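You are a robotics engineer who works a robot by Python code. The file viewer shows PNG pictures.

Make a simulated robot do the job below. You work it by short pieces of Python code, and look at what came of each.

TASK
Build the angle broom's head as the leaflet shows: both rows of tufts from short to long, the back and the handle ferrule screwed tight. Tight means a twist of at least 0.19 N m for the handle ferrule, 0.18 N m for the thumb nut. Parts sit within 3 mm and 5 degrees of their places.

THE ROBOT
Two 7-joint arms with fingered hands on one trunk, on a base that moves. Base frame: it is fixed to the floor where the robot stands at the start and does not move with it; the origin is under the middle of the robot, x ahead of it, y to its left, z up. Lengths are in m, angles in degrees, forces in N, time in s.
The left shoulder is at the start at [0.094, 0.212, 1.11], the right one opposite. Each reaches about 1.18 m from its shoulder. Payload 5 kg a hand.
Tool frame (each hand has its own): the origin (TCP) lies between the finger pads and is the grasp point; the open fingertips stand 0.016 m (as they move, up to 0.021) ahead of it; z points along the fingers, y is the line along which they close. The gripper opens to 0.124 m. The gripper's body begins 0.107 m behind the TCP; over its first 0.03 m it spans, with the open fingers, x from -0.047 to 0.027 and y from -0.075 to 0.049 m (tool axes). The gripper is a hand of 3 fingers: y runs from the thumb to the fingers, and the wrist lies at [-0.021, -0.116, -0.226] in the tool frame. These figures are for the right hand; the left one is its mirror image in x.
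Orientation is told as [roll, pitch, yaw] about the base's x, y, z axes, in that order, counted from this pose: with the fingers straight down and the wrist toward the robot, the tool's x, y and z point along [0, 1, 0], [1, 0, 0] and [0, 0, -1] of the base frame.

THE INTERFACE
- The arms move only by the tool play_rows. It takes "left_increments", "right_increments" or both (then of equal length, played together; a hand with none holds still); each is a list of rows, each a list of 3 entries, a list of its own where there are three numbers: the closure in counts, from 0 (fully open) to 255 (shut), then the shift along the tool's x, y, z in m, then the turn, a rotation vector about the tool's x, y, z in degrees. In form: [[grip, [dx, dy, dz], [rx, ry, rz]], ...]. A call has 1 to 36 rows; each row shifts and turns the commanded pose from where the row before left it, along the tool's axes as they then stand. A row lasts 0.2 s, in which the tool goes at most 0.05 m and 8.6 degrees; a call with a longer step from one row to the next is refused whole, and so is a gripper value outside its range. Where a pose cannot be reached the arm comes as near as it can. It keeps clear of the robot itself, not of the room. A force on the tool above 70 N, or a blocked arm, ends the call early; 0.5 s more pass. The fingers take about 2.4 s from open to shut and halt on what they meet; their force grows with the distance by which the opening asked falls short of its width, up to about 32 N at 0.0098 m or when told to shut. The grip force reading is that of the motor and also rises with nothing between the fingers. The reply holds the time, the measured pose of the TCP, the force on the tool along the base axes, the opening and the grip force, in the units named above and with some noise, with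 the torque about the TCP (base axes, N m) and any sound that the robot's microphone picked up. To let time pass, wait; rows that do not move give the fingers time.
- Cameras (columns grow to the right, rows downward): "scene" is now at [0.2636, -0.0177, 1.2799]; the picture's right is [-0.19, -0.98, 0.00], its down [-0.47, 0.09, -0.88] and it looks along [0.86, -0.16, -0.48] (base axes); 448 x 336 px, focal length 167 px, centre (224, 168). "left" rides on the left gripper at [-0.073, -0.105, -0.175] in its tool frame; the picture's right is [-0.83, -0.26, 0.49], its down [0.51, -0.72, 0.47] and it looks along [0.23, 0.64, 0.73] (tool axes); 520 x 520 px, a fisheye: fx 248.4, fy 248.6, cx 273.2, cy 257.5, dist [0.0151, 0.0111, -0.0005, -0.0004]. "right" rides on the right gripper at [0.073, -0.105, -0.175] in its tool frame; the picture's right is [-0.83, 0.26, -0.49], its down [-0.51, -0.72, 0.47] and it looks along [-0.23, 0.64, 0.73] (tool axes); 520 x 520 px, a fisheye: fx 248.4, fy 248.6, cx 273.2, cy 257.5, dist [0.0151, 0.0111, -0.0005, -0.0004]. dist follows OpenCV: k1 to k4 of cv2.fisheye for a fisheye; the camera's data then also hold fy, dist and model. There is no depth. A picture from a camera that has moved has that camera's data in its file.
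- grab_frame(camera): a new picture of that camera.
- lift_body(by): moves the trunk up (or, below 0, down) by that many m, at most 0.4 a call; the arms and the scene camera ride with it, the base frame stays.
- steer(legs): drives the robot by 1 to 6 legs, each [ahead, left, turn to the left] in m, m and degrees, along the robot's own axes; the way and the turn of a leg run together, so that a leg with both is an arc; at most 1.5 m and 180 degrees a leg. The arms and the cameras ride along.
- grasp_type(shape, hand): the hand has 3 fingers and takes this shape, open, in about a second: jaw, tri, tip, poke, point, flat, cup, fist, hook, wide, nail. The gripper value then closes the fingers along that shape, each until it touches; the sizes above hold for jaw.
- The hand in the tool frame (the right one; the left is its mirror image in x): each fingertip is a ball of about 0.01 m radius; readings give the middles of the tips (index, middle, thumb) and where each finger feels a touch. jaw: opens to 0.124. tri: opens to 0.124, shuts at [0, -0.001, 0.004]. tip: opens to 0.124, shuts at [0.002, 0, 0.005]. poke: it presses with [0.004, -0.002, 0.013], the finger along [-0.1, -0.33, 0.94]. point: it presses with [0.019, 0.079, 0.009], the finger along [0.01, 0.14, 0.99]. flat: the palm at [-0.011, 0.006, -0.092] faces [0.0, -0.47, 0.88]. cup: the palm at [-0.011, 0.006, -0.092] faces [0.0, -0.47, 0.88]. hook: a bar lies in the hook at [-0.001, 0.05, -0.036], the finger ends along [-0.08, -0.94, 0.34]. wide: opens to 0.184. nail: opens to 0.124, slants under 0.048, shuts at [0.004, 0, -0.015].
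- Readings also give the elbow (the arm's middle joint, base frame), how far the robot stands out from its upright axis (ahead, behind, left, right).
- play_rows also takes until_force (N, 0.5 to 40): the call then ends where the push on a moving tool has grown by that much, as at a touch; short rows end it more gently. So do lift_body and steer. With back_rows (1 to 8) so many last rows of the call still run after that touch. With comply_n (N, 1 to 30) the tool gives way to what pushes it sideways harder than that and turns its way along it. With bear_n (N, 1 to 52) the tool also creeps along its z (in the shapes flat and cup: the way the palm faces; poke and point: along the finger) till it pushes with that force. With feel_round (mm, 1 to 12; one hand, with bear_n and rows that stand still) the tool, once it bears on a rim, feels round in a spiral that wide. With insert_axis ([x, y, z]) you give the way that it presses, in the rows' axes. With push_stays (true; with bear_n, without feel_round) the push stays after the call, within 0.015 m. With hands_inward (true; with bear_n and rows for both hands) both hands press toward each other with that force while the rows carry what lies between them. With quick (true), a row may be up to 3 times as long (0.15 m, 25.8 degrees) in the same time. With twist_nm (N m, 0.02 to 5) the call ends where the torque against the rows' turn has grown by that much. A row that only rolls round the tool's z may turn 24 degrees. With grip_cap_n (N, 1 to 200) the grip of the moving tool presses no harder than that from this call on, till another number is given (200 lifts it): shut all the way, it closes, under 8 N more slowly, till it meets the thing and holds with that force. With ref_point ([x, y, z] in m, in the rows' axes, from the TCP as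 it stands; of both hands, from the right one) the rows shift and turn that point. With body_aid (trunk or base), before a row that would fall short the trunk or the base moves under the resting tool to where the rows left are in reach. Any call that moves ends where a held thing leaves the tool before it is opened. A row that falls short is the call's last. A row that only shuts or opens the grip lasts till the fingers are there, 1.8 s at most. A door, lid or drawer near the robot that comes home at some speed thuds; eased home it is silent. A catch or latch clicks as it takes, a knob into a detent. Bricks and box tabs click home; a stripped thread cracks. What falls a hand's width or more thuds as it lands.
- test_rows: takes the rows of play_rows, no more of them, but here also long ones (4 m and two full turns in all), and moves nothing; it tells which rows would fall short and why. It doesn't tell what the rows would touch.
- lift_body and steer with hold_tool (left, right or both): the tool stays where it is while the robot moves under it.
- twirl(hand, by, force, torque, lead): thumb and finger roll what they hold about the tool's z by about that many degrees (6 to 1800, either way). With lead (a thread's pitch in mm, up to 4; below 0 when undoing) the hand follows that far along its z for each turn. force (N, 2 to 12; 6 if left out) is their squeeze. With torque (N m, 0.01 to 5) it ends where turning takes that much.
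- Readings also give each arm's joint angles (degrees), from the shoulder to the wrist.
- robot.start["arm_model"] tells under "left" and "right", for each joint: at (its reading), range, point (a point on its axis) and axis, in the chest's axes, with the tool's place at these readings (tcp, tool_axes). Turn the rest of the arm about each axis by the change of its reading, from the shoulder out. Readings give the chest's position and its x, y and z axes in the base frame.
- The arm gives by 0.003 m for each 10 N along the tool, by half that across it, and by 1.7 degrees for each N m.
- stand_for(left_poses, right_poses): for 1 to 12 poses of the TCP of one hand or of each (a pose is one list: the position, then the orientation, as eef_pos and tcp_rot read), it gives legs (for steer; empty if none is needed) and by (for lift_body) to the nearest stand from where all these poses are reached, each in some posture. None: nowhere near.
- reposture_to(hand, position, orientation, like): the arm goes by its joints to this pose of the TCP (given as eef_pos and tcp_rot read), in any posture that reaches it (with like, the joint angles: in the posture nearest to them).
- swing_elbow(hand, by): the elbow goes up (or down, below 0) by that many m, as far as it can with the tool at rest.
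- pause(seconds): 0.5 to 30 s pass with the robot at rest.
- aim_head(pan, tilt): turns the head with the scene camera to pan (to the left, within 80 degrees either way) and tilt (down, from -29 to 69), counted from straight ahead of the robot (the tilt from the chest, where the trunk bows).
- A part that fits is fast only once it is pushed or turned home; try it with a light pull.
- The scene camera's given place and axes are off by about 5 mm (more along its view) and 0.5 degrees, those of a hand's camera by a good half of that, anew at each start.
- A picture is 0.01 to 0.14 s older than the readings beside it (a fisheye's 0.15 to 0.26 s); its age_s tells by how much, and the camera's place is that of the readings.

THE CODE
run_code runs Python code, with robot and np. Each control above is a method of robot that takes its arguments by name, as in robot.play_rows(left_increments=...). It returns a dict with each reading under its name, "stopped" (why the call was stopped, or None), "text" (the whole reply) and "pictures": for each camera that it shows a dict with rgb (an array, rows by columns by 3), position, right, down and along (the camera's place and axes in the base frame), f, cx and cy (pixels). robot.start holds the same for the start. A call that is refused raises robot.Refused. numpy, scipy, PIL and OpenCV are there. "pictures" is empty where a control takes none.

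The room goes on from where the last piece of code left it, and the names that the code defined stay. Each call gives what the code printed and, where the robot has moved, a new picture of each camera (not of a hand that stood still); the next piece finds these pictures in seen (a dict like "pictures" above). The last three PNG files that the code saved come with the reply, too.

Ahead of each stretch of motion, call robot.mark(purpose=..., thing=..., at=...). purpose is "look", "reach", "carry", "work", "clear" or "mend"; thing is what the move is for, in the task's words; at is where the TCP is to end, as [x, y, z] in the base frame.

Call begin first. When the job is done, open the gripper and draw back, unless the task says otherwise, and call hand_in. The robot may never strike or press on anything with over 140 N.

Request:
begin()

```text
The code runs in /workdir/runs/start0.
t: 0.0
left_eef_pos: [0.7059, 0.0802, 1.2168]
left_tcp_rot: [0.0, 0.1, -0.1]
left_wrist_force: [-0.8, -0.4, -0.6]
left_moment: [-0.01, 0.0, 0.05]
left_grip_width: 0.1237
left_finger_force: 0.1
left_shape: jaw
left_fingertips: [[-0.0094, 0.0708, 0.0032], [0.016, 0.0721, 0.0049], [0.0001, -0.0721, 0.0015]]
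left_joint angles: [129.3, 31.6, -51.3, 106.7, 67.1, -115.2, 60.4]
left_elbow: [0.5146, 0.4379, 1.1657]
right_eef_pos: [0.5763, -0.5002, 1.1813]
right_tcp_rot: [0.1, 0.0, 0.0]
right_wrist_force: [0.7, -0.3, -0.3]
right_moment: [-0.01, 0.0, 0.01]
right_grip_width: 0.1235
right_finger_force: 0.2
right_shape: jaw
right_fingertips: [[0.0094, 0.0714, 0.0034], [-0.0159, 0.0718, 0.0048], [-0.0008, -0.0714, 0.002]]
right_joint angles: [42.4, 96.0, 28.1, 113.5, 94.2, -86.5, 26.3]
right_elbow: [0.1165, -0.6843, 1.1831]
trunk travel left (down, up): [-0.3, 0.263]
robot x, y, heading: [-0.0005, -0.001, 0.4]
stands out: [0.802, 0.294, 0.53, 0.767]
chest position: [0.0779, 0.0006, 1.122]
chest axes: [[0.8194, 0.0, -0.5732], [0.0, 1.0, 0.0], [0.5732, 0.0, 0.8194]]
head pan, tilt: [-10.8, 28.7]
at 0 s; pictures: scene, right, left
```

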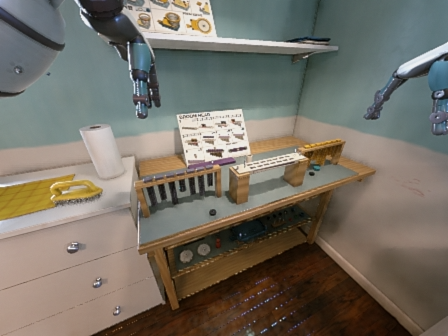

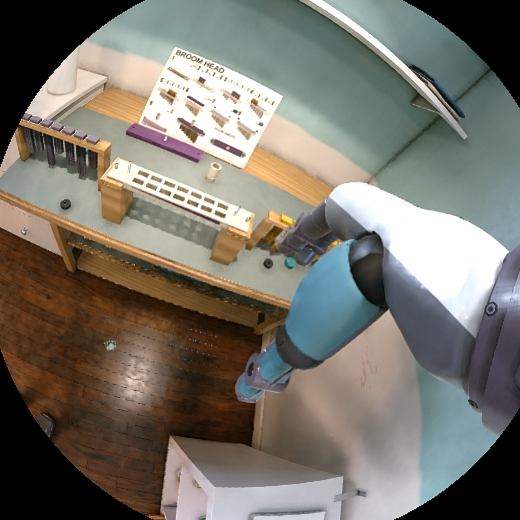

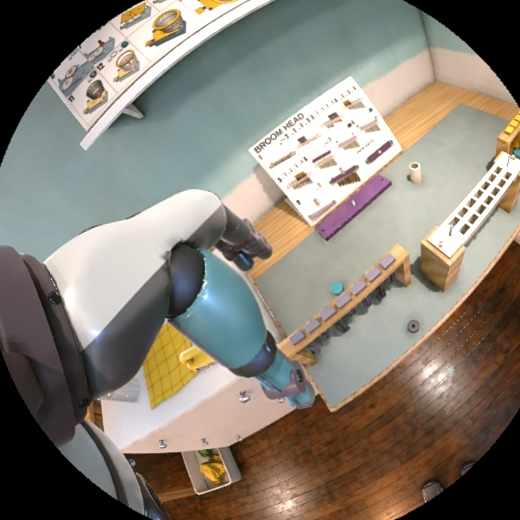

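```python
import numpy as np, cv2, os
from PIL import Image
print(robot.start.keys())
P0=robot.start['pictures']
for k,v in P0.items():
    print(k,{a:(b if a!='rgb' else b.shape) for a,b in v.items()})
print(robot.start['arm_model'])
def crop(pic,x0,y0,x1,y1,s,name):
    im=Image.fromarray(pic['rgb'][y0:y1,x0:x1]).resize((int((x1-x0)*s),int((y1-y0)*s)),Image.LANCZOS)
    im.save(name)
crop(P0['scene'],120,90,390,260,4,'a.png')
crop(P0['right'],0,30,340,330,3.5,'b.png')
crop(P0['left'],230,60,520,400,3.5,'c.png')
print(os.getcwd())
```

```text
dict_keys(['stopped', 'text', 't', 'left_eef_pos', 'left_tcp_rot', 'left_wrist_force', 'left_moment', 'left_grip_width', 'left_finger_force', 'left_shape', 'left_fingertips', 'left_joint angles', 'left_elbow', 'right_eef_pos', 'right_tcp_rot', 'right_wrist_force', 'right_moment', 'right_grip_width', 'right_finger_force', 'right_shape', 'right_fingertips', 'right_joint angles', 'right_elbow', 'trunk travel left (down, up)', 'robot x, y, heading', 'stands out', 'chest position', 'chest axes', 'head pan, tilt', 'pictures', 'arm_model'])
scene {'position': array([ 0.2636, -0.0177,  1.2799]), 'right': array([-0.1879, -0.9822,  0.    ]), 'down': array([-0.4717,  0.0902, -0.8771]), 'along': array([ 0.8615, -0.1648, -0.4802]), 'f': 167.3, 'cx': 224.0, 'cy': 168.0, 'age_s': 0.042, 'rgb': (336, 448, 3)}
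right {'position': array([ 0.4713, -0.4291,  1.3563]), 'right': array([ 0.2609, -0.8305,  0.4923]), 'down': array([-0.7211, -0.5067, -0.4726]), 'along': array([ 0.6419, -0.2317, -0.7309]), 'f': 248.4, 'cx': 273.2, 'cy': 257.5, 'fy': 248.6, 'dist': array([ 0.0151,  0.0111, -0.0005, -0.0004]), 'model': 'fisheye', 'age_s': 0.218, 'rgb': (520, 520, 3)}
left {'position': array([0.6012, 0.0078, 1.3928]), 'right': array([-0.2607, -0.8303, -0.4927]), 'down': array([-0.7219,  0.5065, -0.4715]), 'along': array([ 0.6411,  0.2327, -0.7314]), 'f': 248.4, 'cx': 273.2, 'cy': 257.5, 'fy': 248.6, 'dist': array([ 0.0151,  0.0111, -0.0005, -0.0004]), 'model': 'fisheye', 'age_s': 0.166, 'rgb': (520, 520, 3)}
{'left': {'at': [129.28, 31.61, -51.29, 106.74, 67.09, -115.17, 60.45], 'range': [[-66.0, 170.0], [-23.0, 147.0], [-147.0, 147.0], [2.0, 144.0], [-164.0, 164.0], [-115.0, 115.0], [-172.0, 172.0]], 'point': [[0.02, 0.1279, 0.0], [0.02, 0.2117, 0.0], [0.1146, 0.2869, 0.0774], [0.3325, 0.4386, 0.2846], [0.3168, 0.3385, 0.3895], [0.2369, 0.102, 0.5565], [0.2892, 0.102, 0.5394]], 'axis': [[0.0, -1.0, 0.0], [-0.6331, 0.0, 0.774], [-0.6592, -0.5241, -0.5392], [0.7477, -0.5327, -0.3965], [0.266, 0.7873, -0.5562], [-0.2693, -0.4933, -0.8271], [-0.9508, -0.0001, 0.3097]], 'slides': [False, False, False, False, False, False, False], 'tcp': [0.461, 0.0807, 0.438], 'tool_axes': [[-0.0001, 1.0, -0.0001], [0.8196, 0.0001, 0.573], [0.573, 0.0, -0.8196]]}, 'right': {'at': [42.42, 96.03, 28.08, 113.5, 94.16, -86.45, 26.3], 'range': [[-66.0, 170.0], [-23.0, 147.0], [-147.0, 147.0], [2.0, 144.0], [-164.0, 164.0], [-115.0, 115.0], [-172.0, 172.0]], 'point': [[0.02, -0.128, 0.0], [0.02, -0.2117, 0.0], [0.0098, -0.3545, 0.0111], [-0.0018, -0.6857, 0.0708], [0.0481, -0.6553, 0.2044], [0.149, -0.5226, 0.4542],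 [0.2013, -0.5227, 0.4372]], 'axis': [[0.0, -1.0, 0.0], [-0.7382, 0.0, -0.6746], [-0.0708, -0.9945, 0.0775], [-0.9394, 0.0926, 0.3302], [0.3359, 0.4419, 0.8318], [0.1368, -0.8967, 0.421], [0.9509, -0.0002, -0.3095]], 'slides': [False, False, False, False, False, False, False], 'tcp': [0.3731, -0.5013, 0.3358], 'tool_axes': [[0.0003, 1.0, 0.0003], [0.8194, -0.0004, 0.5732], [0.5732, 0.0, -0.8194]]}}
/workdir/runs/start0
at 0 s; pictures: a.png, b.png, c.png
```

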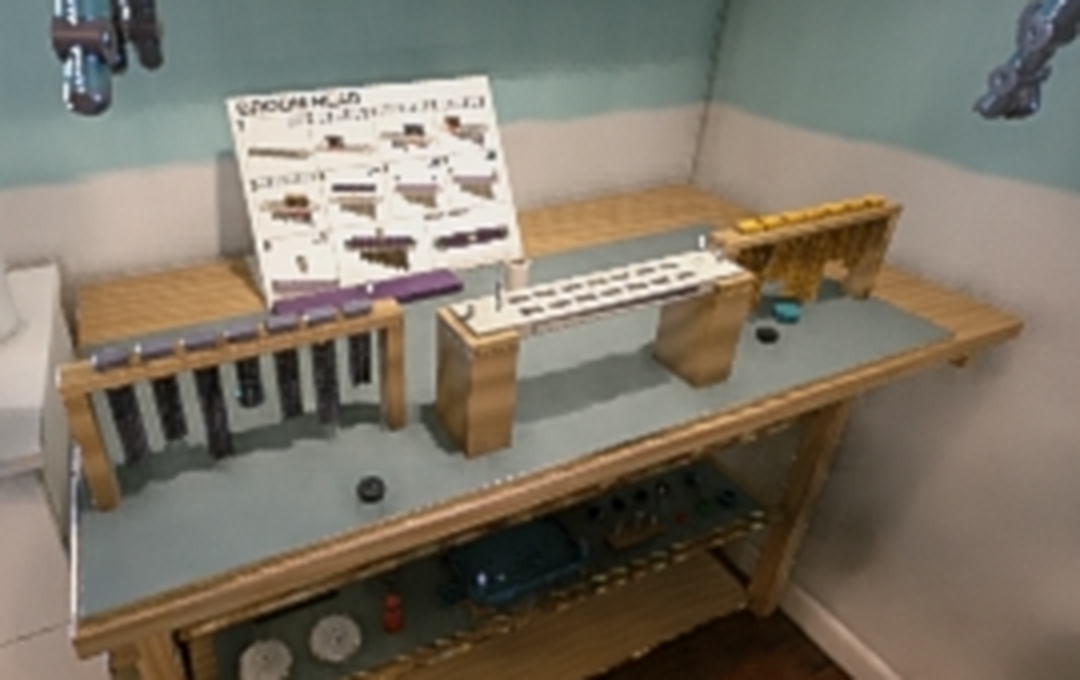

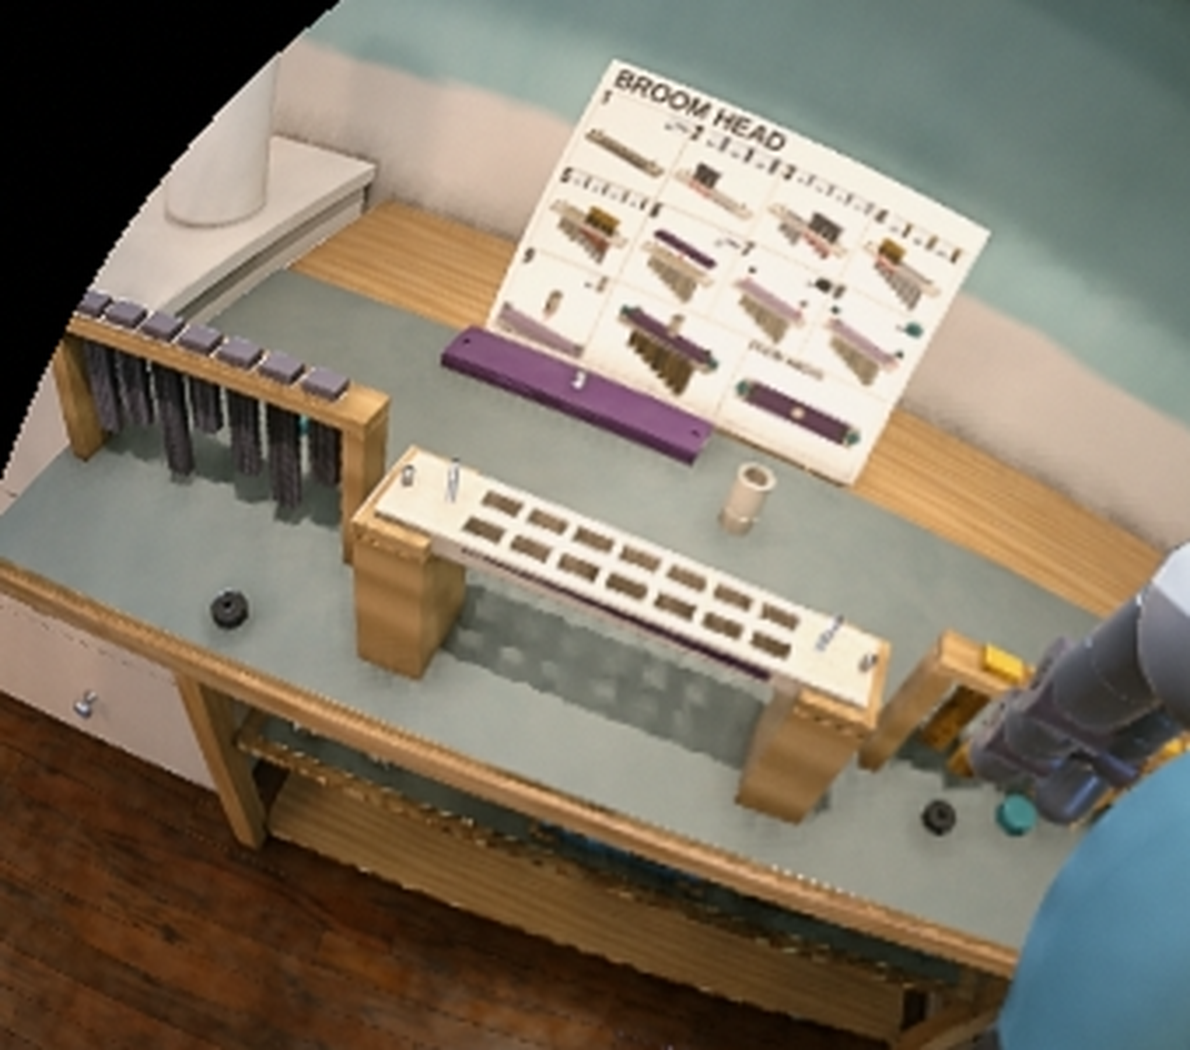

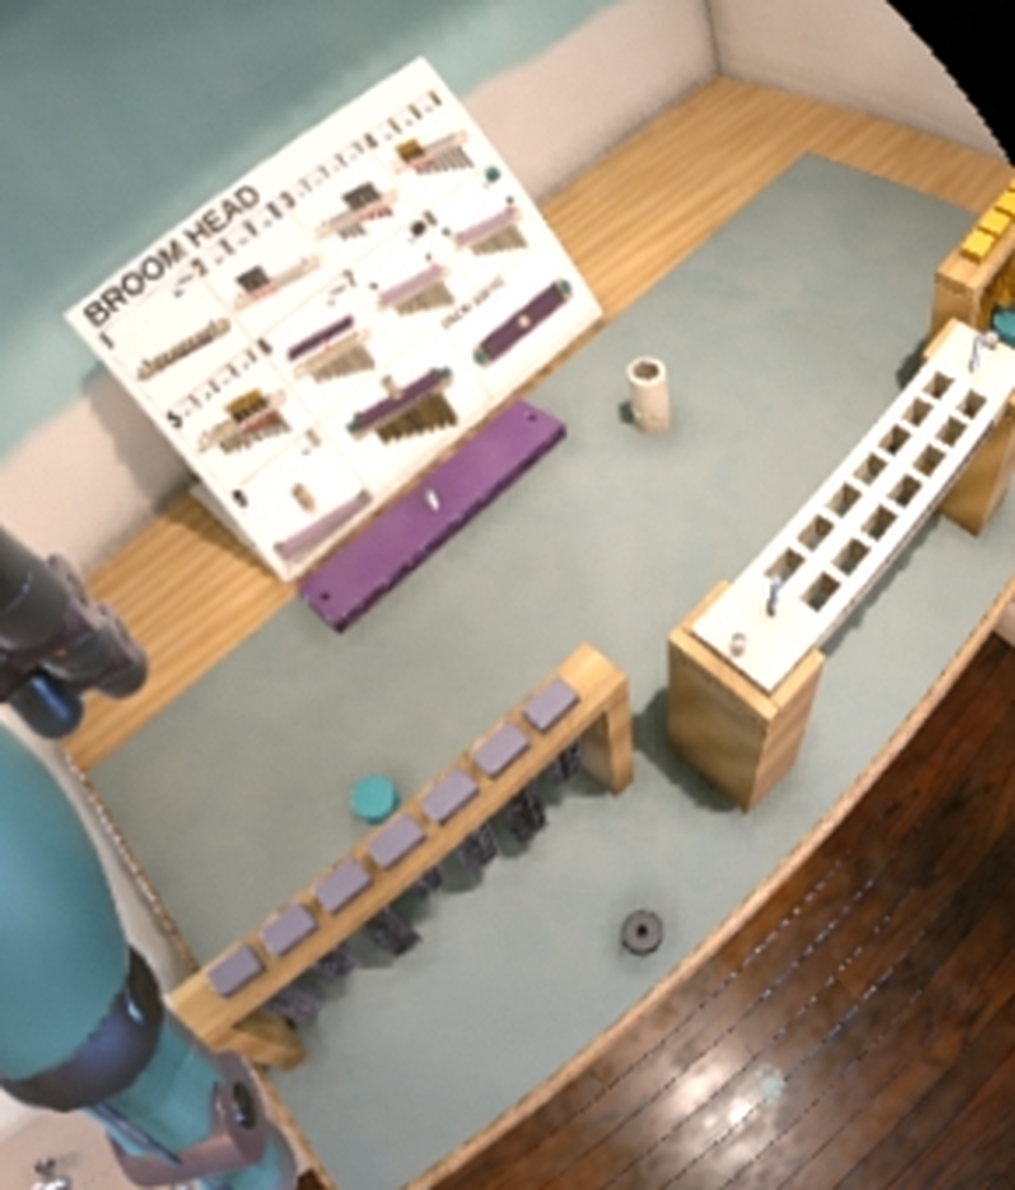

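```python
from scipy.spatial.transform import Rotation as Rot
from scipy.optimize import least_squares
np.set_printoptions(precision=4,suppress=True,linewidth=150)
def camR(p):
    R=np.array([p['right'],p['down'],p['along']]).T
    u,s,vt=np.linalg.svd(R); return u@vt
def ray(p,uv):
    uv=np.array(uv,float)
    x=(uv[...,0]-p['cx'])/p['f']; y=(uv[...,1]-p['cy'])/p.get('fy',p['f'])
    if p.get('model')=='fisheye':
        rd=np.hypot(x,y); th=rd.copy(); k=p['dist']
        for _ in range(12):
            t2=th*th
            f=th*(1+k[0]*t2+k[1]*t2**2+k[2]*t2**3+k[3]*t2**4)-rd
            df=1+3*k[0]*t2+5*k[1]*t2**2+7*k[2]*t2**3+9*k[3]*t2**4
            th=th-f/df
        s=np.sin(th)/np.maximum(rd,1e-9)
        d=np.stack([x*s,y*s,np.cos(th)],-1)
    else:
        d=np.stack([x,y,np.ones_like(x)],-1); d/=np.linalg.norm(d,axis=-1,keepdims=True)
    return d@camR(p).T
def proj(p,X):
    X=np.array(X,float); c=(X-p['position'])@camR(p)
    if p.get('model')=='fisheye':
        r=np.hypot(c[...,0],c[...,1]); th=np.arctan2(r,c[...,2]); k=p['dist']; t2=th*th
        rd=th*(1+k[0]*t2+k[1]*t2**2+k[2]*t2**3+k[3]*t2**4); s=rd/np.maximum(r,1e-12)
        x=c[...,0]*s; y=c[...,1]*s
    else:
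        x=c[...,0]/c[...,2]; y=c[...,1]/c[...,2]
    return np.stack([x*p['f']+p['cx'],y*p.get('fy',p['f'])+p['cy']],-1)
def onz(p,uv,z):
    d=ray(p,uv); t=(z-p['position'][2])/d[...,2]
    return p['position']+d*t[...,None] if np.ndim(t) else p['position']+d*t
def tri(obs):
    A=np.zeros((3,3));b=np.zeros(3)
    for p,uv in obs:
        d=ray(p,uv); M=np.eye(3)-np.outer(d,d); A+=M; b+=M@p['position']
    X=np.linalg.solve(A,b)
    return X,[np.round(proj(p,X)-np.array(uv),1).tolist() for p,uv in obs]
def cp(x0,y0,s,x,y): return (x0+(x+.5)/s-.5,y0+(y+.5)/s-.5)
S=lambda x,y:(P0['scene'],cp(120,90,4,x,y))
Rr=lambda x,y:(P0['right'],cp(0,30,3.5,x,y))
L=lambda x,y:(P0['left'],cp(230,60,3.5,x,y))
pts={'nutL':[S(371,486),Rr(229,606),L(642,930)],
'ferrule top':[S(517,262),Rr(756,476),L(647,369)],
'leaf TL':[S(227,99),Rr(615,59),L(66,314)],
'leaf TR':[S(486,75),Rr(991,233),L(421,57)],
'leaf BR':[Rr(853,485),L(603,317)],
'studL base':[S(499,310),Rr(451,499),L(772,612)],
'studL top':[S(499,280),Rr(455,461),L(777,580)],
'studR base':[Rr(821,648),L(975,367)],
'pinL':[S(467,311),Rr(408,472),L(737,642)],
'tuft7':[S(356,307),Rr(326,379),L(552,702)],
'tuft1':[S(111,354),Rr(92,301),L(236,968)],
'back hole L':[Rr(466,342),L(324,596)],
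'back hole R':[Rr(696,433),L(531,417)],
'back stud':[Rr(581,377),L(430,493)],
'nutR':[S(767,333),Rr(939,815)],
'capR':[S(786,309),Rr(1017,812)],
'y1':[S(748,223),Rr(1003,658),L(978,243)],
'mat BR':[S(706,223),L(806,153)],
'mat FL':[S(82,622),L(343,1200)],
'blockL FR foot':[S(510,449),Rr(418,678)],
'blockL FL foot':[S(470,458),Rr(358,657),L(749,810)],
}
for k,v in pts.items(): print(k,*tri(v))
```

```text
nutL [ 0.7164 -0.0602  0.8542] [[-0.4, 0.3], [-1.2, 0.6], [0.5, -2.2]]
ferrule top [ 1.058  -0.3091  0.9   ] [[0.2, 0.5], [-1.0, 0.1], [-0.3, -1.7]]
leaf TL [1.2748 0.0637 1.0898] [[0.0, 0.2], [-1.0, 0.8], [-0.6, -1.7]]
leaf TR [ 1.3604 -0.3426  1.0913] [[0.2, 1.1], [-1.0, -0.2], [-0.7, -2.3]]
leaf BR [ 1.215  -0.3732  0.8285] [[-1.5, 1.3], [-0.5, -2.0]]
studL base [ 0.7925 -0.1962  0.979 ] [[-0.2, 0.4], [-1.3, 0.5], [0.1, -2.4]]
studL top [ 0.7921 -0.1955  1.0095] [[0.1, 0.7], [-1.5, 0.1], [-0.2, -2.7]]
studR base [ 0.8443 -0.4337  0.9787] [[-1.1, 1.0], [-0.3, -1.4]]
pinL [ 0.7874 -0.1651  0.9847] [[0.2, 0.3], [-1.5, 0.7], [-0.6, -2.2]]
tuft7 [ 0.815  -0.0647  0.9856] [[-0.0, -0.0], [-1.4, 1.2], [-0.5, -2.2]]
tuft1 [0.7689 0.1432 0.9863] [[-0.4, 0.1], [-1.1, 0.5], [0.4, -2.1]]
back hole L [1.0721 0.013  0.8525] [[-0.9, 0.8], [-0.4, -1.3]]
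back hole R [ 1.1244 -0.2255  0.8521] [[-1.1, 1.0], [-0.4, -1.5]]
back stud [ 1.097  -0.1072  0.8639] [[-0.8, 0.7], [-0.3, -1.1]]
nutR [ 0.8828 -0.5766  0.861 ] [[0.2, 0.2], [0.0, -0.4]]
capR [ 0.9263 -0.6356  0.8645] [[0.4, 0.4], [0.0, -0.9]]
y1 [ 0.9167 -0.5383  0.9919] [[0.0, 0.9], [-1.3, -0.1], [0.1, -2.5]]
mat BR [ 1.2372 -0.7067  0.8605] [[-0.5, 0.4], [0.6, -0.8]]
mat FL [0.6483 0.18   0.8196] [[-1.9, 0.2], [2.1, -1.1]]
blockL FR foot [ 0.7603 -0.2056  0.8411] [[-0.3, -0.5], [-0.1, 1.0]]
blockL FL foot [ 0.746  -0.1599  0.845 ] [[-0.5, 0.3], [-0.9, 0.5], [0.6, -1.8]]
at 0 s; pictures: none, as the robot has not moved
```

```python
def ortho(p,z,xr,yr,res,O=np.zeros(2),yaw=0):
    # top view: up = +x(n), right = -y(l)
    c,s=np.cos(np.radians(yaw)),np.sin(np.radians(yaw))
    xs=np.arange(xr[1],xr[0],-res); ys=np.arange(yr[1],yr[0],-res)
    Y,X=np.meshgrid(ys,xs)
    W=np.stack([O[0]+c*X-s*Y,O[1]+s*X+c*Y,np.full_like(X,z)],-1)
    uv=proj(p,W).astype(np.float32)
    im=cv2.remap(p['rgb'],uv[...,0],uv[...,1],cv2.INTER_CUBIC)
    back=((W-p['position'])@camR(p))[...,2]<(0 if p.get('model')!='fisheye' else -9)
    im[back]=0
    return im
def grid(im,xr,yr,res,step,lab=1):
    im=im.copy()
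    for i,x in enumerate(np.arange(np.ceil(xr[0]/step)*step,xr[1],step)):
        r=int(round((xr[1]-x)/res)); ov=im.copy(); cv2.line(ov,(0,r),(im.shape[1],r),(0,255,255),1); im=cv2.addWeighted(ov,.35,im,.65,0); cv2.putText(im,'%.3g'%round(x,4),(2,r-2),0,.4,(255,0,0),1)
    for y in np.arange(np.ceil(yr[0]/step)*step,yr[1],step):
        r=int(round((yr[1]-y)/res)); ov=im.copy(); cv2.line(ov,(r,0),(r,im.shape[0]),(0,255,255),1); im=cv2.addWeighted(ov,.35,im,.65,0); cv2.putText(im,'%.3g'%round(y,4),(r+2,12),0,.4,(255,0,0),1)
    return im
xr=(-0.8,1.6);yr=(-1.8,1.0)
Image.fromarray(grid(ortho(P0['right'],0,xr,yr,.003),xr,yr,.003,.2)).save('a.png')
Image.fromarray(grid(ortho(P0['scene'],0,xr,yr,.003),xr,yr,.003,.2)).save('b.png')
Image.fromarray(P0['right']['rgb']).resize((1040,1040),Image.LANCZOS).save('c.png')
```

```text
at 0 s; pictures: a.png, b.png, c.png
```

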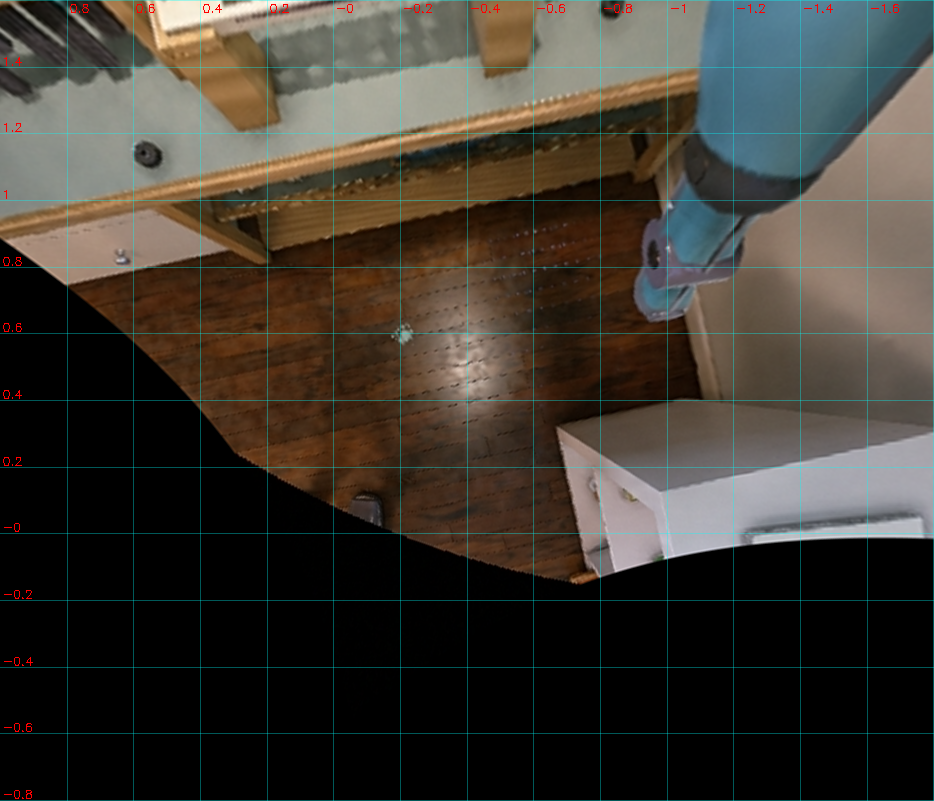

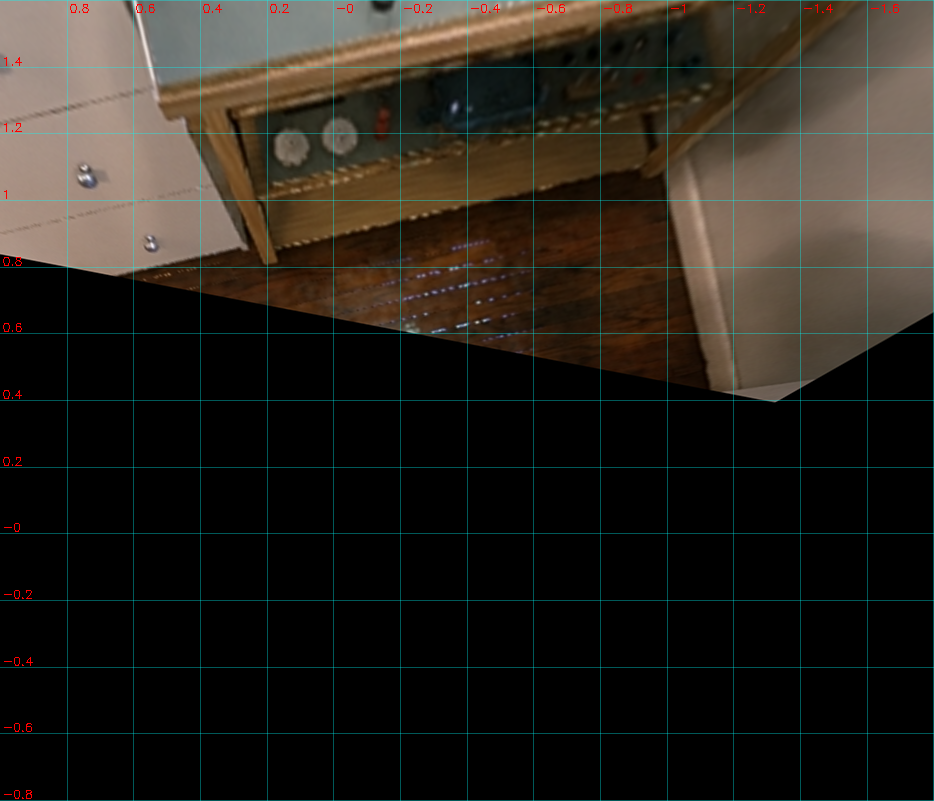

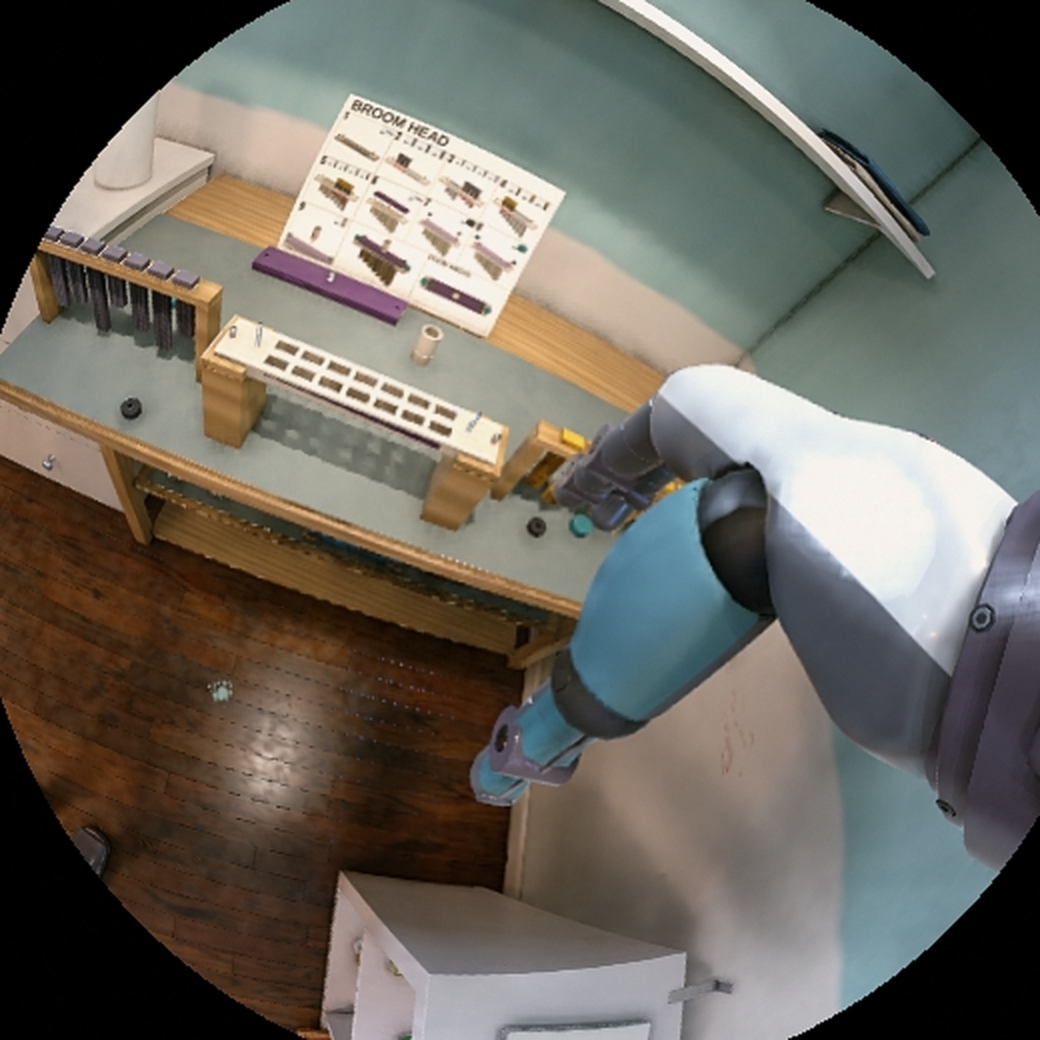

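```python
def grab(cam,n=6):
    fr=[]; 
    for i in range(n):
        r=robot.grab_frame(camera=cam); p=r['pictures'][cam]; fr.append(p)
    q=dict(fr[-1]); q['rgb']=np.clip(np.mean([f['rgb'].astype(float) for f in fr],0)+.5,0,255).astype(np.uint8)
    for k in ['position','right','down','along']: q[k]=np.mean([f[k] for f in fr],0)
    return q
A0={c:grab(c,8) for c in ['left','right','scene']}
def plane(p,O,U,V,w,h,res,interp=cv2.INTER_LANCZOS4):
    a=np.arange(0,w,res); b=np.arange(0,h,res); A,B=np.meshgrid(a,b)
    W=O+A[...,None]*U+B[...,None]*V
    uv=proj(p,W).astype(np.float32)
    return cv2.remap(p['rgb'],uv[...,0],uv[...,1],interp)
TL=np.array([1.2748,0.0637,1.0898]);TR=np.array([1.3604,-0.3426,1.0913]);BR=np.array([1.222,-0.372,0.835])
U=(TR-TL)/np.linalg.norm(TR-TL); V=(BR-TR)-U*((BR-TR)@U); V/=np.linalg.norm(V)
for c,nm in [('left','a.png'),('right','b.png')]:
    Image.fromarray(plane(A0[c],TL-.01*U-.01*V,U,V,.44,.32,.00035)).save(nm)
print(robot.grab_frame(camera='scene')['t'] if 't' in robot.grab_frame(camera='scene') else None)
```

```text
None
at 0 s; pictures: a.png, b.png
```

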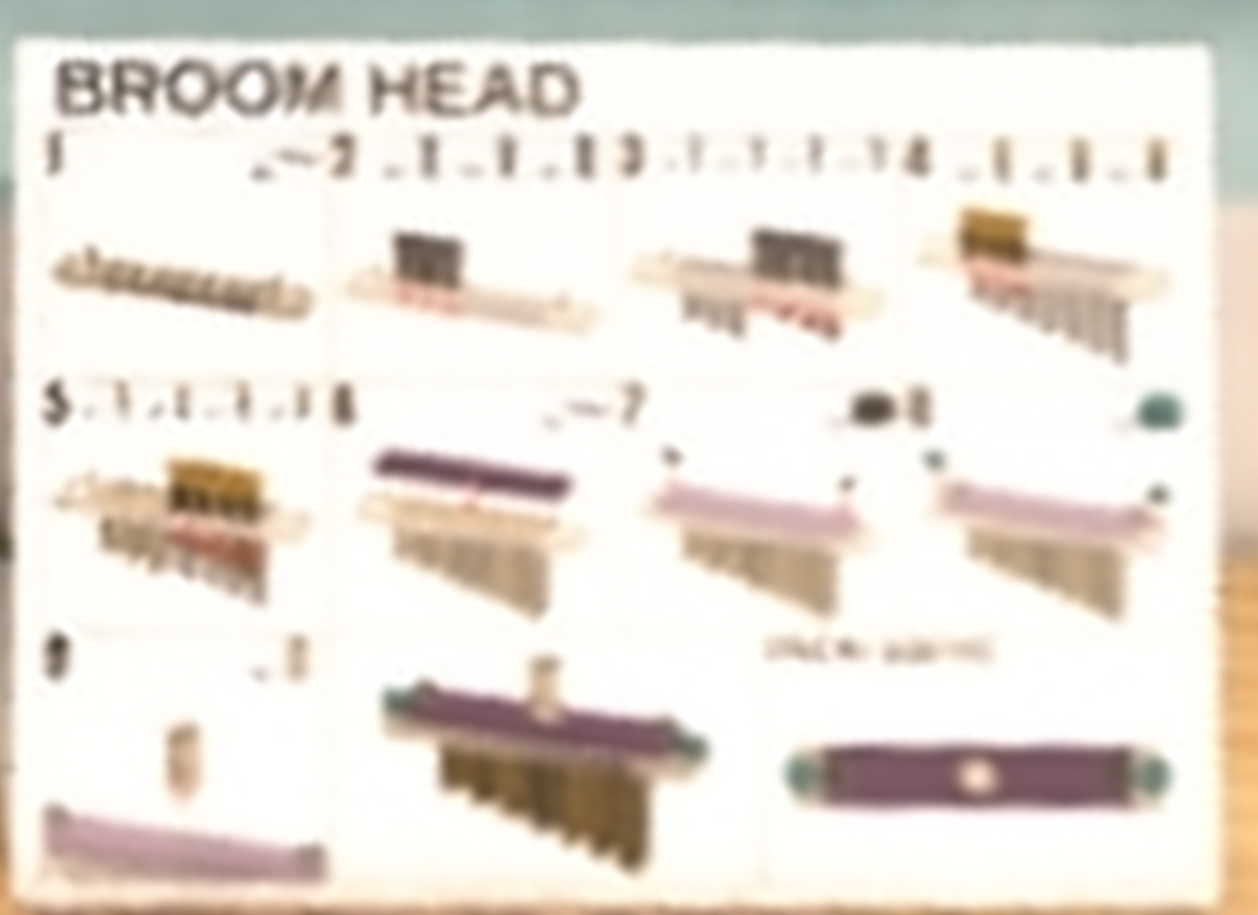

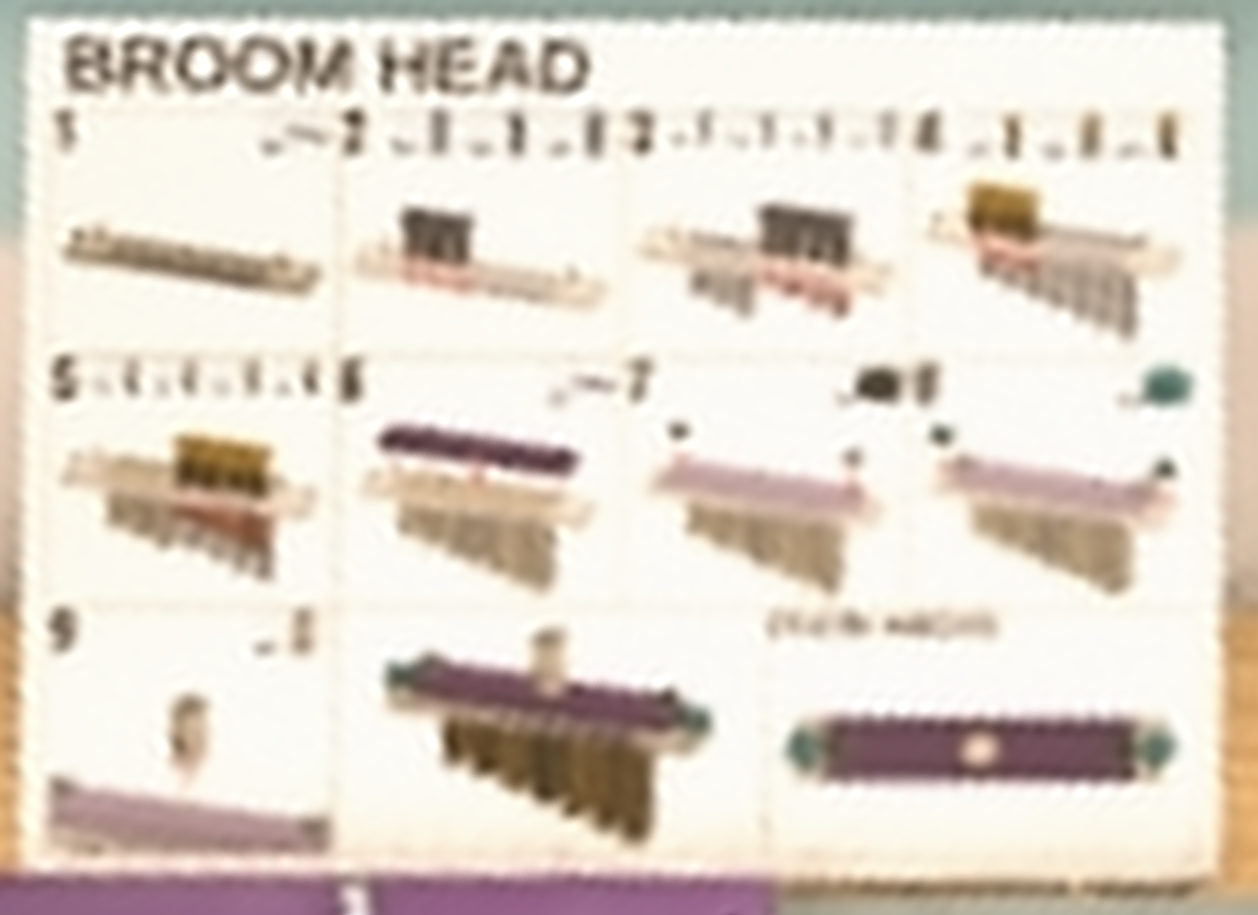

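```python
AM=robot.start['arm_model']
R0=np.array([[0,1,0],[1,0,0],[0,0,-1.]]).T
def Rof(rpy): return Rot.from_euler('xyz',rpy,degrees=True).as_matrix()@R0
def rpyof(R): return Rot.from_matrix(R@R0.T).as_euler('xyz',degrees=True)
def fk(h,q,chp,chR,full=False):
    m=AM[h]; R=np.eye(3); t=np.zeros(3); pts=[]
    for i in range(7):
        a=np.array(m['axis'][i]); a/=np.linalg.norm(a); p=np.array(m['point'][i])
        pts.append(R@p+t)
        Ri=Rot.from_rotvec(a*np.radians(q[i]-m['at'][i])).as_matrix()
        t=R@(p-Ri@p)+t; R=R@Ri
    tcp=R@np.array(m['tcp'])+t; Rt=R@np.array(m['tool_axes']).T
    out=(chp+chR@tcp,chR@Rt)
    return out+([chp+chR@p for p in pts],) if full else out
st=robot.start
chp=np.array(st['chest position']);chR=np.array(st['chest axes']).T
for h in ['left','right']:
    p,R,pp=fk(h,st[h+'_joint angles'],chp,chR,True); print(p,rpyof(R)); print(np.array(pp))
YAW=12.4
Cc=np.array([0.818,-0.315]); nn=np.array([np.cos(np.radians(YAW)),np.sin(np.radians(YAW)),0]); ll=np.array([-nn[1],nn[0],0]); zz=np.array([0,0,1.])
def W(n,l,z): return np.array([Cc[0],Cc[1],0])+n*nn+l*ll+z*zz
def B(X): 
    d=np.array(X)-np.array([Cc[0],Cc[1],0]); return np.stack([d@nn,d@ll,d@zz],-1)
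o=[0,0,YAW]
Lp=[list(W(.05,.46,.99))+o,list(W(.05,.46,1.13))+o,list(W(0,-.1,1.13))+o,list(W(0,-.1,.99))+o,list(W(.32,.14,.85))+o,list(W(-.044,.27,.85))+o]
Rp=[list(W(.05,-.46,.99))+o,list(W(.05,-.46,1.13))+o,list(W(0,.1,1.13))+o,list(W(0,.1,.99))+o,list(W(.235,-.046,.88))+o,list(W(0,-.27,.85))+o]
print(robot.stand_for(left_poses=Lp,right_poses=Rp))
```

```text
[0.7068 0.0814 1.2167] [ 0.043   0.0452 -0.0026]
[[0.0943 0.1285 1.1105]
 [0.0943 0.2123 1.1105]
 [0.2162 0.2875 1.1198]
 [0.5135 0.4391 1.1648]
 [0.5608 0.3391 1.2597]
 [0.5912 0.1026 1.4424]
 [0.6242 0.1026 1.3984]]
[ 0.5759 -0.5006  1.183 ] [ 0.044   0.0626 -0.0112]
[[ 0.0943 -0.1274  1.1105]
 [ 0.0943 -0.2111  1.1105]
 [ 0.0923 -0.3539  1.1254]
 [ 0.1171 -0.6851  1.1808]
 [ 0.2345 -0.6548  1.2617]
 [ 0.4604 -0.5221  1.4086]
 [ 0.4934 -0.5222  1.3647]]
{'stopped': None, 'text': 'legs: [[0.15, -0.225, 0.0]]\nby: 0.0', 'legs': [[0.15, -0.225, 0.0]], 'by': 0.0, 'pictures': {}}
at 0 s; pictures: scene
```

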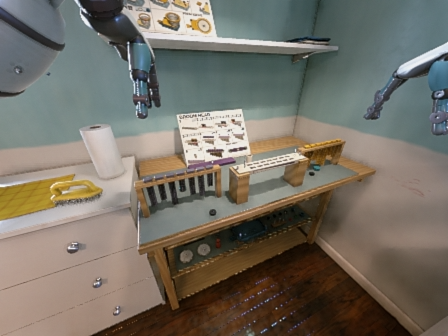

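```python
def ik(h,p,R,chp,chR,q0,w=1e-4):
    rg=np.array(AM[h]['range']); q0=np.clip(q0,rg[:,0]+.1,rg[:,1]-.1)
    mid=rg.mean(1); half=(rg[:,1]-rg[:,0])/2
    def f(q):
        a,b=fk(h,q,chp,chR)
        return np.concatenate([(a-p)*10,Rot.from_matrix(b@R.T).as_rotvec()*2,0.02*((q-mid)/half)**3,w*(q-q0)])
    s=least_squares(f,q0,bounds=(rg[:,0],rg[:,1]),max_nfev=60)
    a,b,pp=fk(h,s.x,chp,chR,True)
    return s.x,np.linalg.norm(a-p),pp[3]
for dz in [0,0.15]:
  print('dz',dz)
  c2=chp+np.array([.16,-.23,dz])
  for h,PP in [('left',Lp),('right',Rp)]:
    for P in PP:
        q,e,el=ik(h,np.array(P[:3]),Rof(P[3:]),c2,chR,np.array(st[h+'_joint angles']))
        print(h,B(P[:3]),q.round(0),round(e,4),B(el).round(2))
# shelf
print(tri([(P0['scene'],(339,46)),(P0['right'],(467,137))]))
print(B(tri([(P0['scene'],(339,46)),(P0['right'],(467,137))])[0]))
```

```text
dz 0
left [0.05 0.46 0.99] [111.  82. -59. 132.  67. -86.  61.] 0.0 [-0.29  0.85  1.1 ]
left [0.05 0.46 1.13] [129.  76. -59. 125.  78. -99.  56.] 0.0 [-0.24  0.82  1.14]
left [-0.   -0.1   1.13] [ 149.    9.  -86.   97.   78. -101.   98.] 0.0 [-0.05  0.36  1.31]
left [-0.   -0.1   0.99] [140.  10. -92. 104.  69. -97. 105.] 0.0 [-0.03  0.35  1.23]
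left [0.32 0.14 0.85] [113.  31. -75.  83.  46. -80.  63.] 0.0 [-0.03  0.53  1.03]
left [-0.044  0.27   0.85 ] [117.  59. -87. 144.  48. -95.  96.] 0.002 [-0.13  0.73  1.07]
right [ 0.05 -0.46  0.99] [-11. 113.  43.  89. 105. -49.   2.] 0.0 [-0.51 -0.46  1.24]
right [ 0.05 -0.46  1.13] [ -7. 116.  52.  82. 108. -63.   0.] 0.0 [-0.5  -0.45  1.27]
right [0.   0.1  1.13] [-13. 145.  76. 119.  89. -71.  73.] 0.0 [-0.33 -0.31  1.38]
right [0.   0.1  0.99] [-26. 144.  73. 126.  72. -69.  84.] 0.0 [-0.28 -0.32  1.3 ]
right [ 0.235 -0.046  0.88 ] [-41. 146.  69.  90.  72. -51.  55.] 0.0 [-0.23 -0.32  1.2 ]
right [-0.   -0.27  0.85] [-13. 114.  35. 116.  70. -39.  46.] 0.0 [-0.5  -0.46  1.23]
dz 0.15
left [0.05 0.46 0.99] [ 95.  83. -65. 134.  50. -72.  68.] 0.0 [-0.3   0.85  1.23]
left [0.05 0.46 1.13] [110.  82. -59. 133.  66. -85.  61.] 0.0 [-0.29  0.85  1.25]
left [-0.   -0.1   1.13] [139.   9. -93. 104.  68. -97. 105.] 0.0 [-0.02  0.35  1.38]
left [-0.   -0.1   0.99] [127.   9. -97. 105.  55. -95. 109.] 0.0 [-0.01  0.35  1.27]
left [0.32 0.14 0.85] [100.  29. -72.  79.  35. -72.  64.] 0.0 [-0.05  0.52  1.09]
left [-0.044  0.27   0.85 ] [ 89.  57. -82. 139.  24. -91.  92.] 0.0 [-0.17  0.73  1.1 ]
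right [ 0.05 -0.46  0.99] [ 75.  62. -25.  90.  68. -70.  -0.] 0.0 [-0.49 -0.45  1.1 ]
right [ 0.05 -0.46  1.13] [-11. 112.  43.  89. 104. -48.   2.] 0.0 [-0.51 -0.46  1.38]
right [0.   0.1  1.13] [-27. 144.  73. 127.  71. -69.  84.] 0.0 [-0.27 -0.33  1.44]
right [0.   0.1  0.99] [-18. 147.  27. 130. 164.  27. -23.] 0.0351 [-0.29 -0.32  1.48]
right [ 0.235 -0.046  0.88 ] [-55. 147.  72.  87.  57. -47.  59.] 0.0 [-0.22 -0.32  1.25]
right [-0.   -0.27  0.85] [ 56.  57. -25. 112.  48. -65.  22.] 0.0 [-0.54 -0.41  1.02]
(array([ 1.3003, -0.8917,  1.4281]), [[-0.1, 1.1], [0.9, -1.3]])
[ 0.3473 -0.6668  1.4281]
at 0 s; pictures: none, as the robot has not moved
```

```python
robot.mark(purpose='reach',thing='the tufts and the plate on the bench',at=[0.856,-0.15,1.217])
r=robot.steer(legs=[[0.15,-0.23,0]]); print(r['text'])
r=robot.lift_body(by=0.18,hold_tool='both'); print(r['text'])
```

```text
t: 3.2
left_eef_pos: [0.861, -0.1448, 1.2172]
left_tcp_rot: [0.0, 0.1, -0.1]
left_wrist_force: [-0.8, 0.4, -0.4]
left_moment: [-0.03, 0.01, -0.01]
left_grip_width: 0.1237
left_finger_force: 0.1
left_shape: jaw
left_fingertips: [[-0.0094, 0.0708, 0.0032], [0.016, 0.0721, 0.0049], [0.0001, -0.0721, 0.0015]]
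left_joint angles: [129.3, 31.6, -51.3, 106.7, 67.1, -115.2, 60.4]
left_elbow: [0.6646, 0.2135, 1.1635]
right_eef_pos: [0.731, -0.728, 1.1814]
right_tcp_rot: [0.1, 0.0, 0.0]
right_wrist_force: [0.5, -0.2, -0.3]
right_moment: [0.0, 0.01, 0.01]
right_grip_width: 0.1237
right_finger_force: 0.1
right_shape: jaw
right_fingertips: [[0.0094, 0.0714, 0.0034], [-0.0159, 0.0718, 0.0048], [-0.0008, -0.0714, 0.002]]
right_joint angles: [42.4, 96.0, 28.1, 113.5, 94.2, -86.5, 26.3]
right_elbow: [0.2686, -0.9138, 1.1814]
trunk travel left (down, up): [-0.3, 0.263]
robot x, y, heading: [0.1551, -0.2286, -0.0]
stands out: [0.802, 0.294, 0.531, 0.767]
chest position: [0.2319, -0.2256, 1.1215]
chest axes: [[0.8195, -0.0001, -0.573], [0.0, 1.0, -0.0002], [0.573, 0.0002, 0.8195]]
head pan, tilt: [-10.8, 28.7]
t: 6.6
left_eef_pos: [0.86, -0.1468, 1.2158]
left_tcp_rot: [0.0, 0.1, -0.1]
left_wrist_force: [0.8, 0.3, 0.4]
left_moment: [0.0, 0.0, 0.0]
left_grip_width: 0.1237
left_finger_force: 0.0
left_shape: jaw
left_fingertips: [[-0.0094, 0.0708, 0.0032], [0.016, 0.0721, 0.0049], [0.0001, -0.0721, 0.0015]]
left_joint angles: [104.6, 37.8, -61.1, 113.5, 57.9, -101.1, 63.6]
left_elbow: [0.6088, 0.2521, 1.257]
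right_eef_pos: [0.7293, -0.7275, 1.1817]
right_tcp_rot: [0.1, 0.0, 0.0]
right_wrist_force: [0.5, 0.8, 0.1]
right_moment: [-0.03, 0.0, 0.01]
right_grip_width: 0.1237
right_finger_force: 0.1
right_shape: jaw
right_fingertips: [[0.0094, 0.0714, 0.0034], [-0.0159, 0.0718, 0.0048], [-0.0008, -0.0714, 0.002]]
right_joint angles: [29.5, 76.7, 18.1, 120.2, 73.8, -85.4, 25.4]
right_elbow: [0.2582, -0.9036, 1.197]
trunk travel left (down, up): [-0.48, 0.083]
robot x, y, heading: [0.1551, -0.2286, -0.0]
stands out: [0.803, 0.26, 0.57, 0.767]
chest position: [0.1916, -0.2257, 1.2988]
chest axes: [[0.9257, 0.0, -0.3783], [0.0, 1.0, 0.0], [0.3783, 0.0, 0.9257]]
head pan, tilt: [-10.8, 28.7]
at 7 s; pictures: scene, right, left
```

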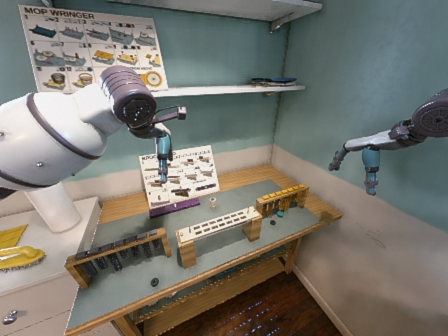

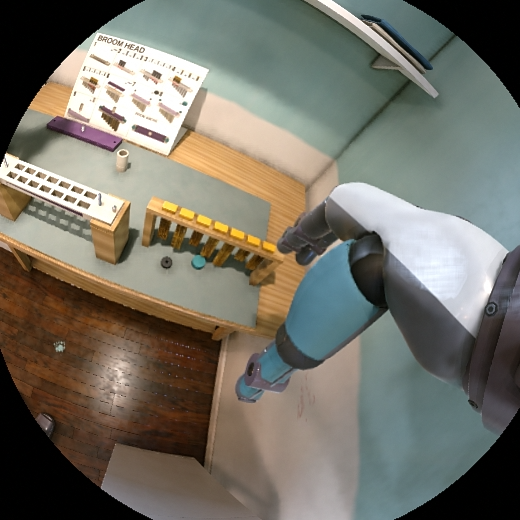

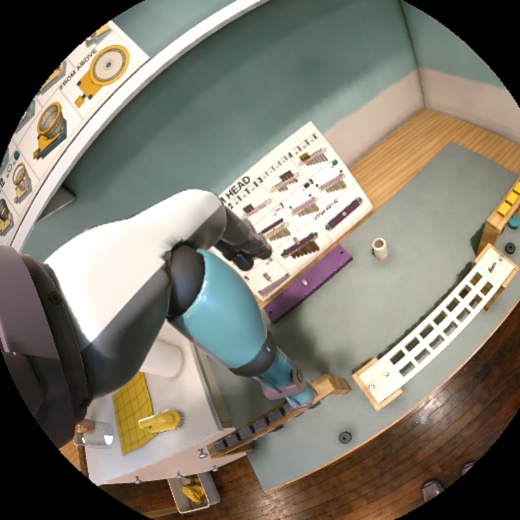

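```python
A1={c:grab(c,8) for c in ['left','right','scene']}
def view(p,target,fov_w,size=(1100,800),up=np.array([0,0,1.])):
    # virtual pinhole looking at target; fov_w = width in m at the target
    target=np.array(target,float); d=target-p['position']; D=np.linalg.norm(d); d/=D
    rt=np.cross(d,up); rt/=np.linalg.norm(rt); dn=np.cross(d,rt)
    f=size[0]*D/fov_w
    v={'position':p['position'],'right':rt,'down':dn,'along':d,'f':f,'cx':size[0]/2,'cy':size[1]/2}
    u,w=np.meshgrid(np.arange(size[0]),np.arange(size[1]))
    X=p['position']+ray(v,np.stack([u,w],-1))
    uv=proj(p,X).astype(np.float32)
    v['rgb']=cv2.remap(p['rgb'],uv[...,0],uv[...,1],cv2.INTER_LANCZOS4)
    return v
def save(v,name,g=1.0):
    im=v['rgb'] if isinstance(v,dict) else v
    if g!=1: im=(255*(im/255.)**g).astype(np.uint8)
    Image.fromarray(im).save(name)
va=view(A1['right'],W(.05,-.35,.92),.42); save(va,'a.png',.8)
vb=view(A1['left'],W(0,0,.98),.40,up=nn); save(vb,'b.png',1.3)
vc=view(A1['left'],W(.45,.06,.96),.48); save(vc,'c.png',1.5)
```

```text
at 7 s; pictures: a.png, b.png, c.png
```

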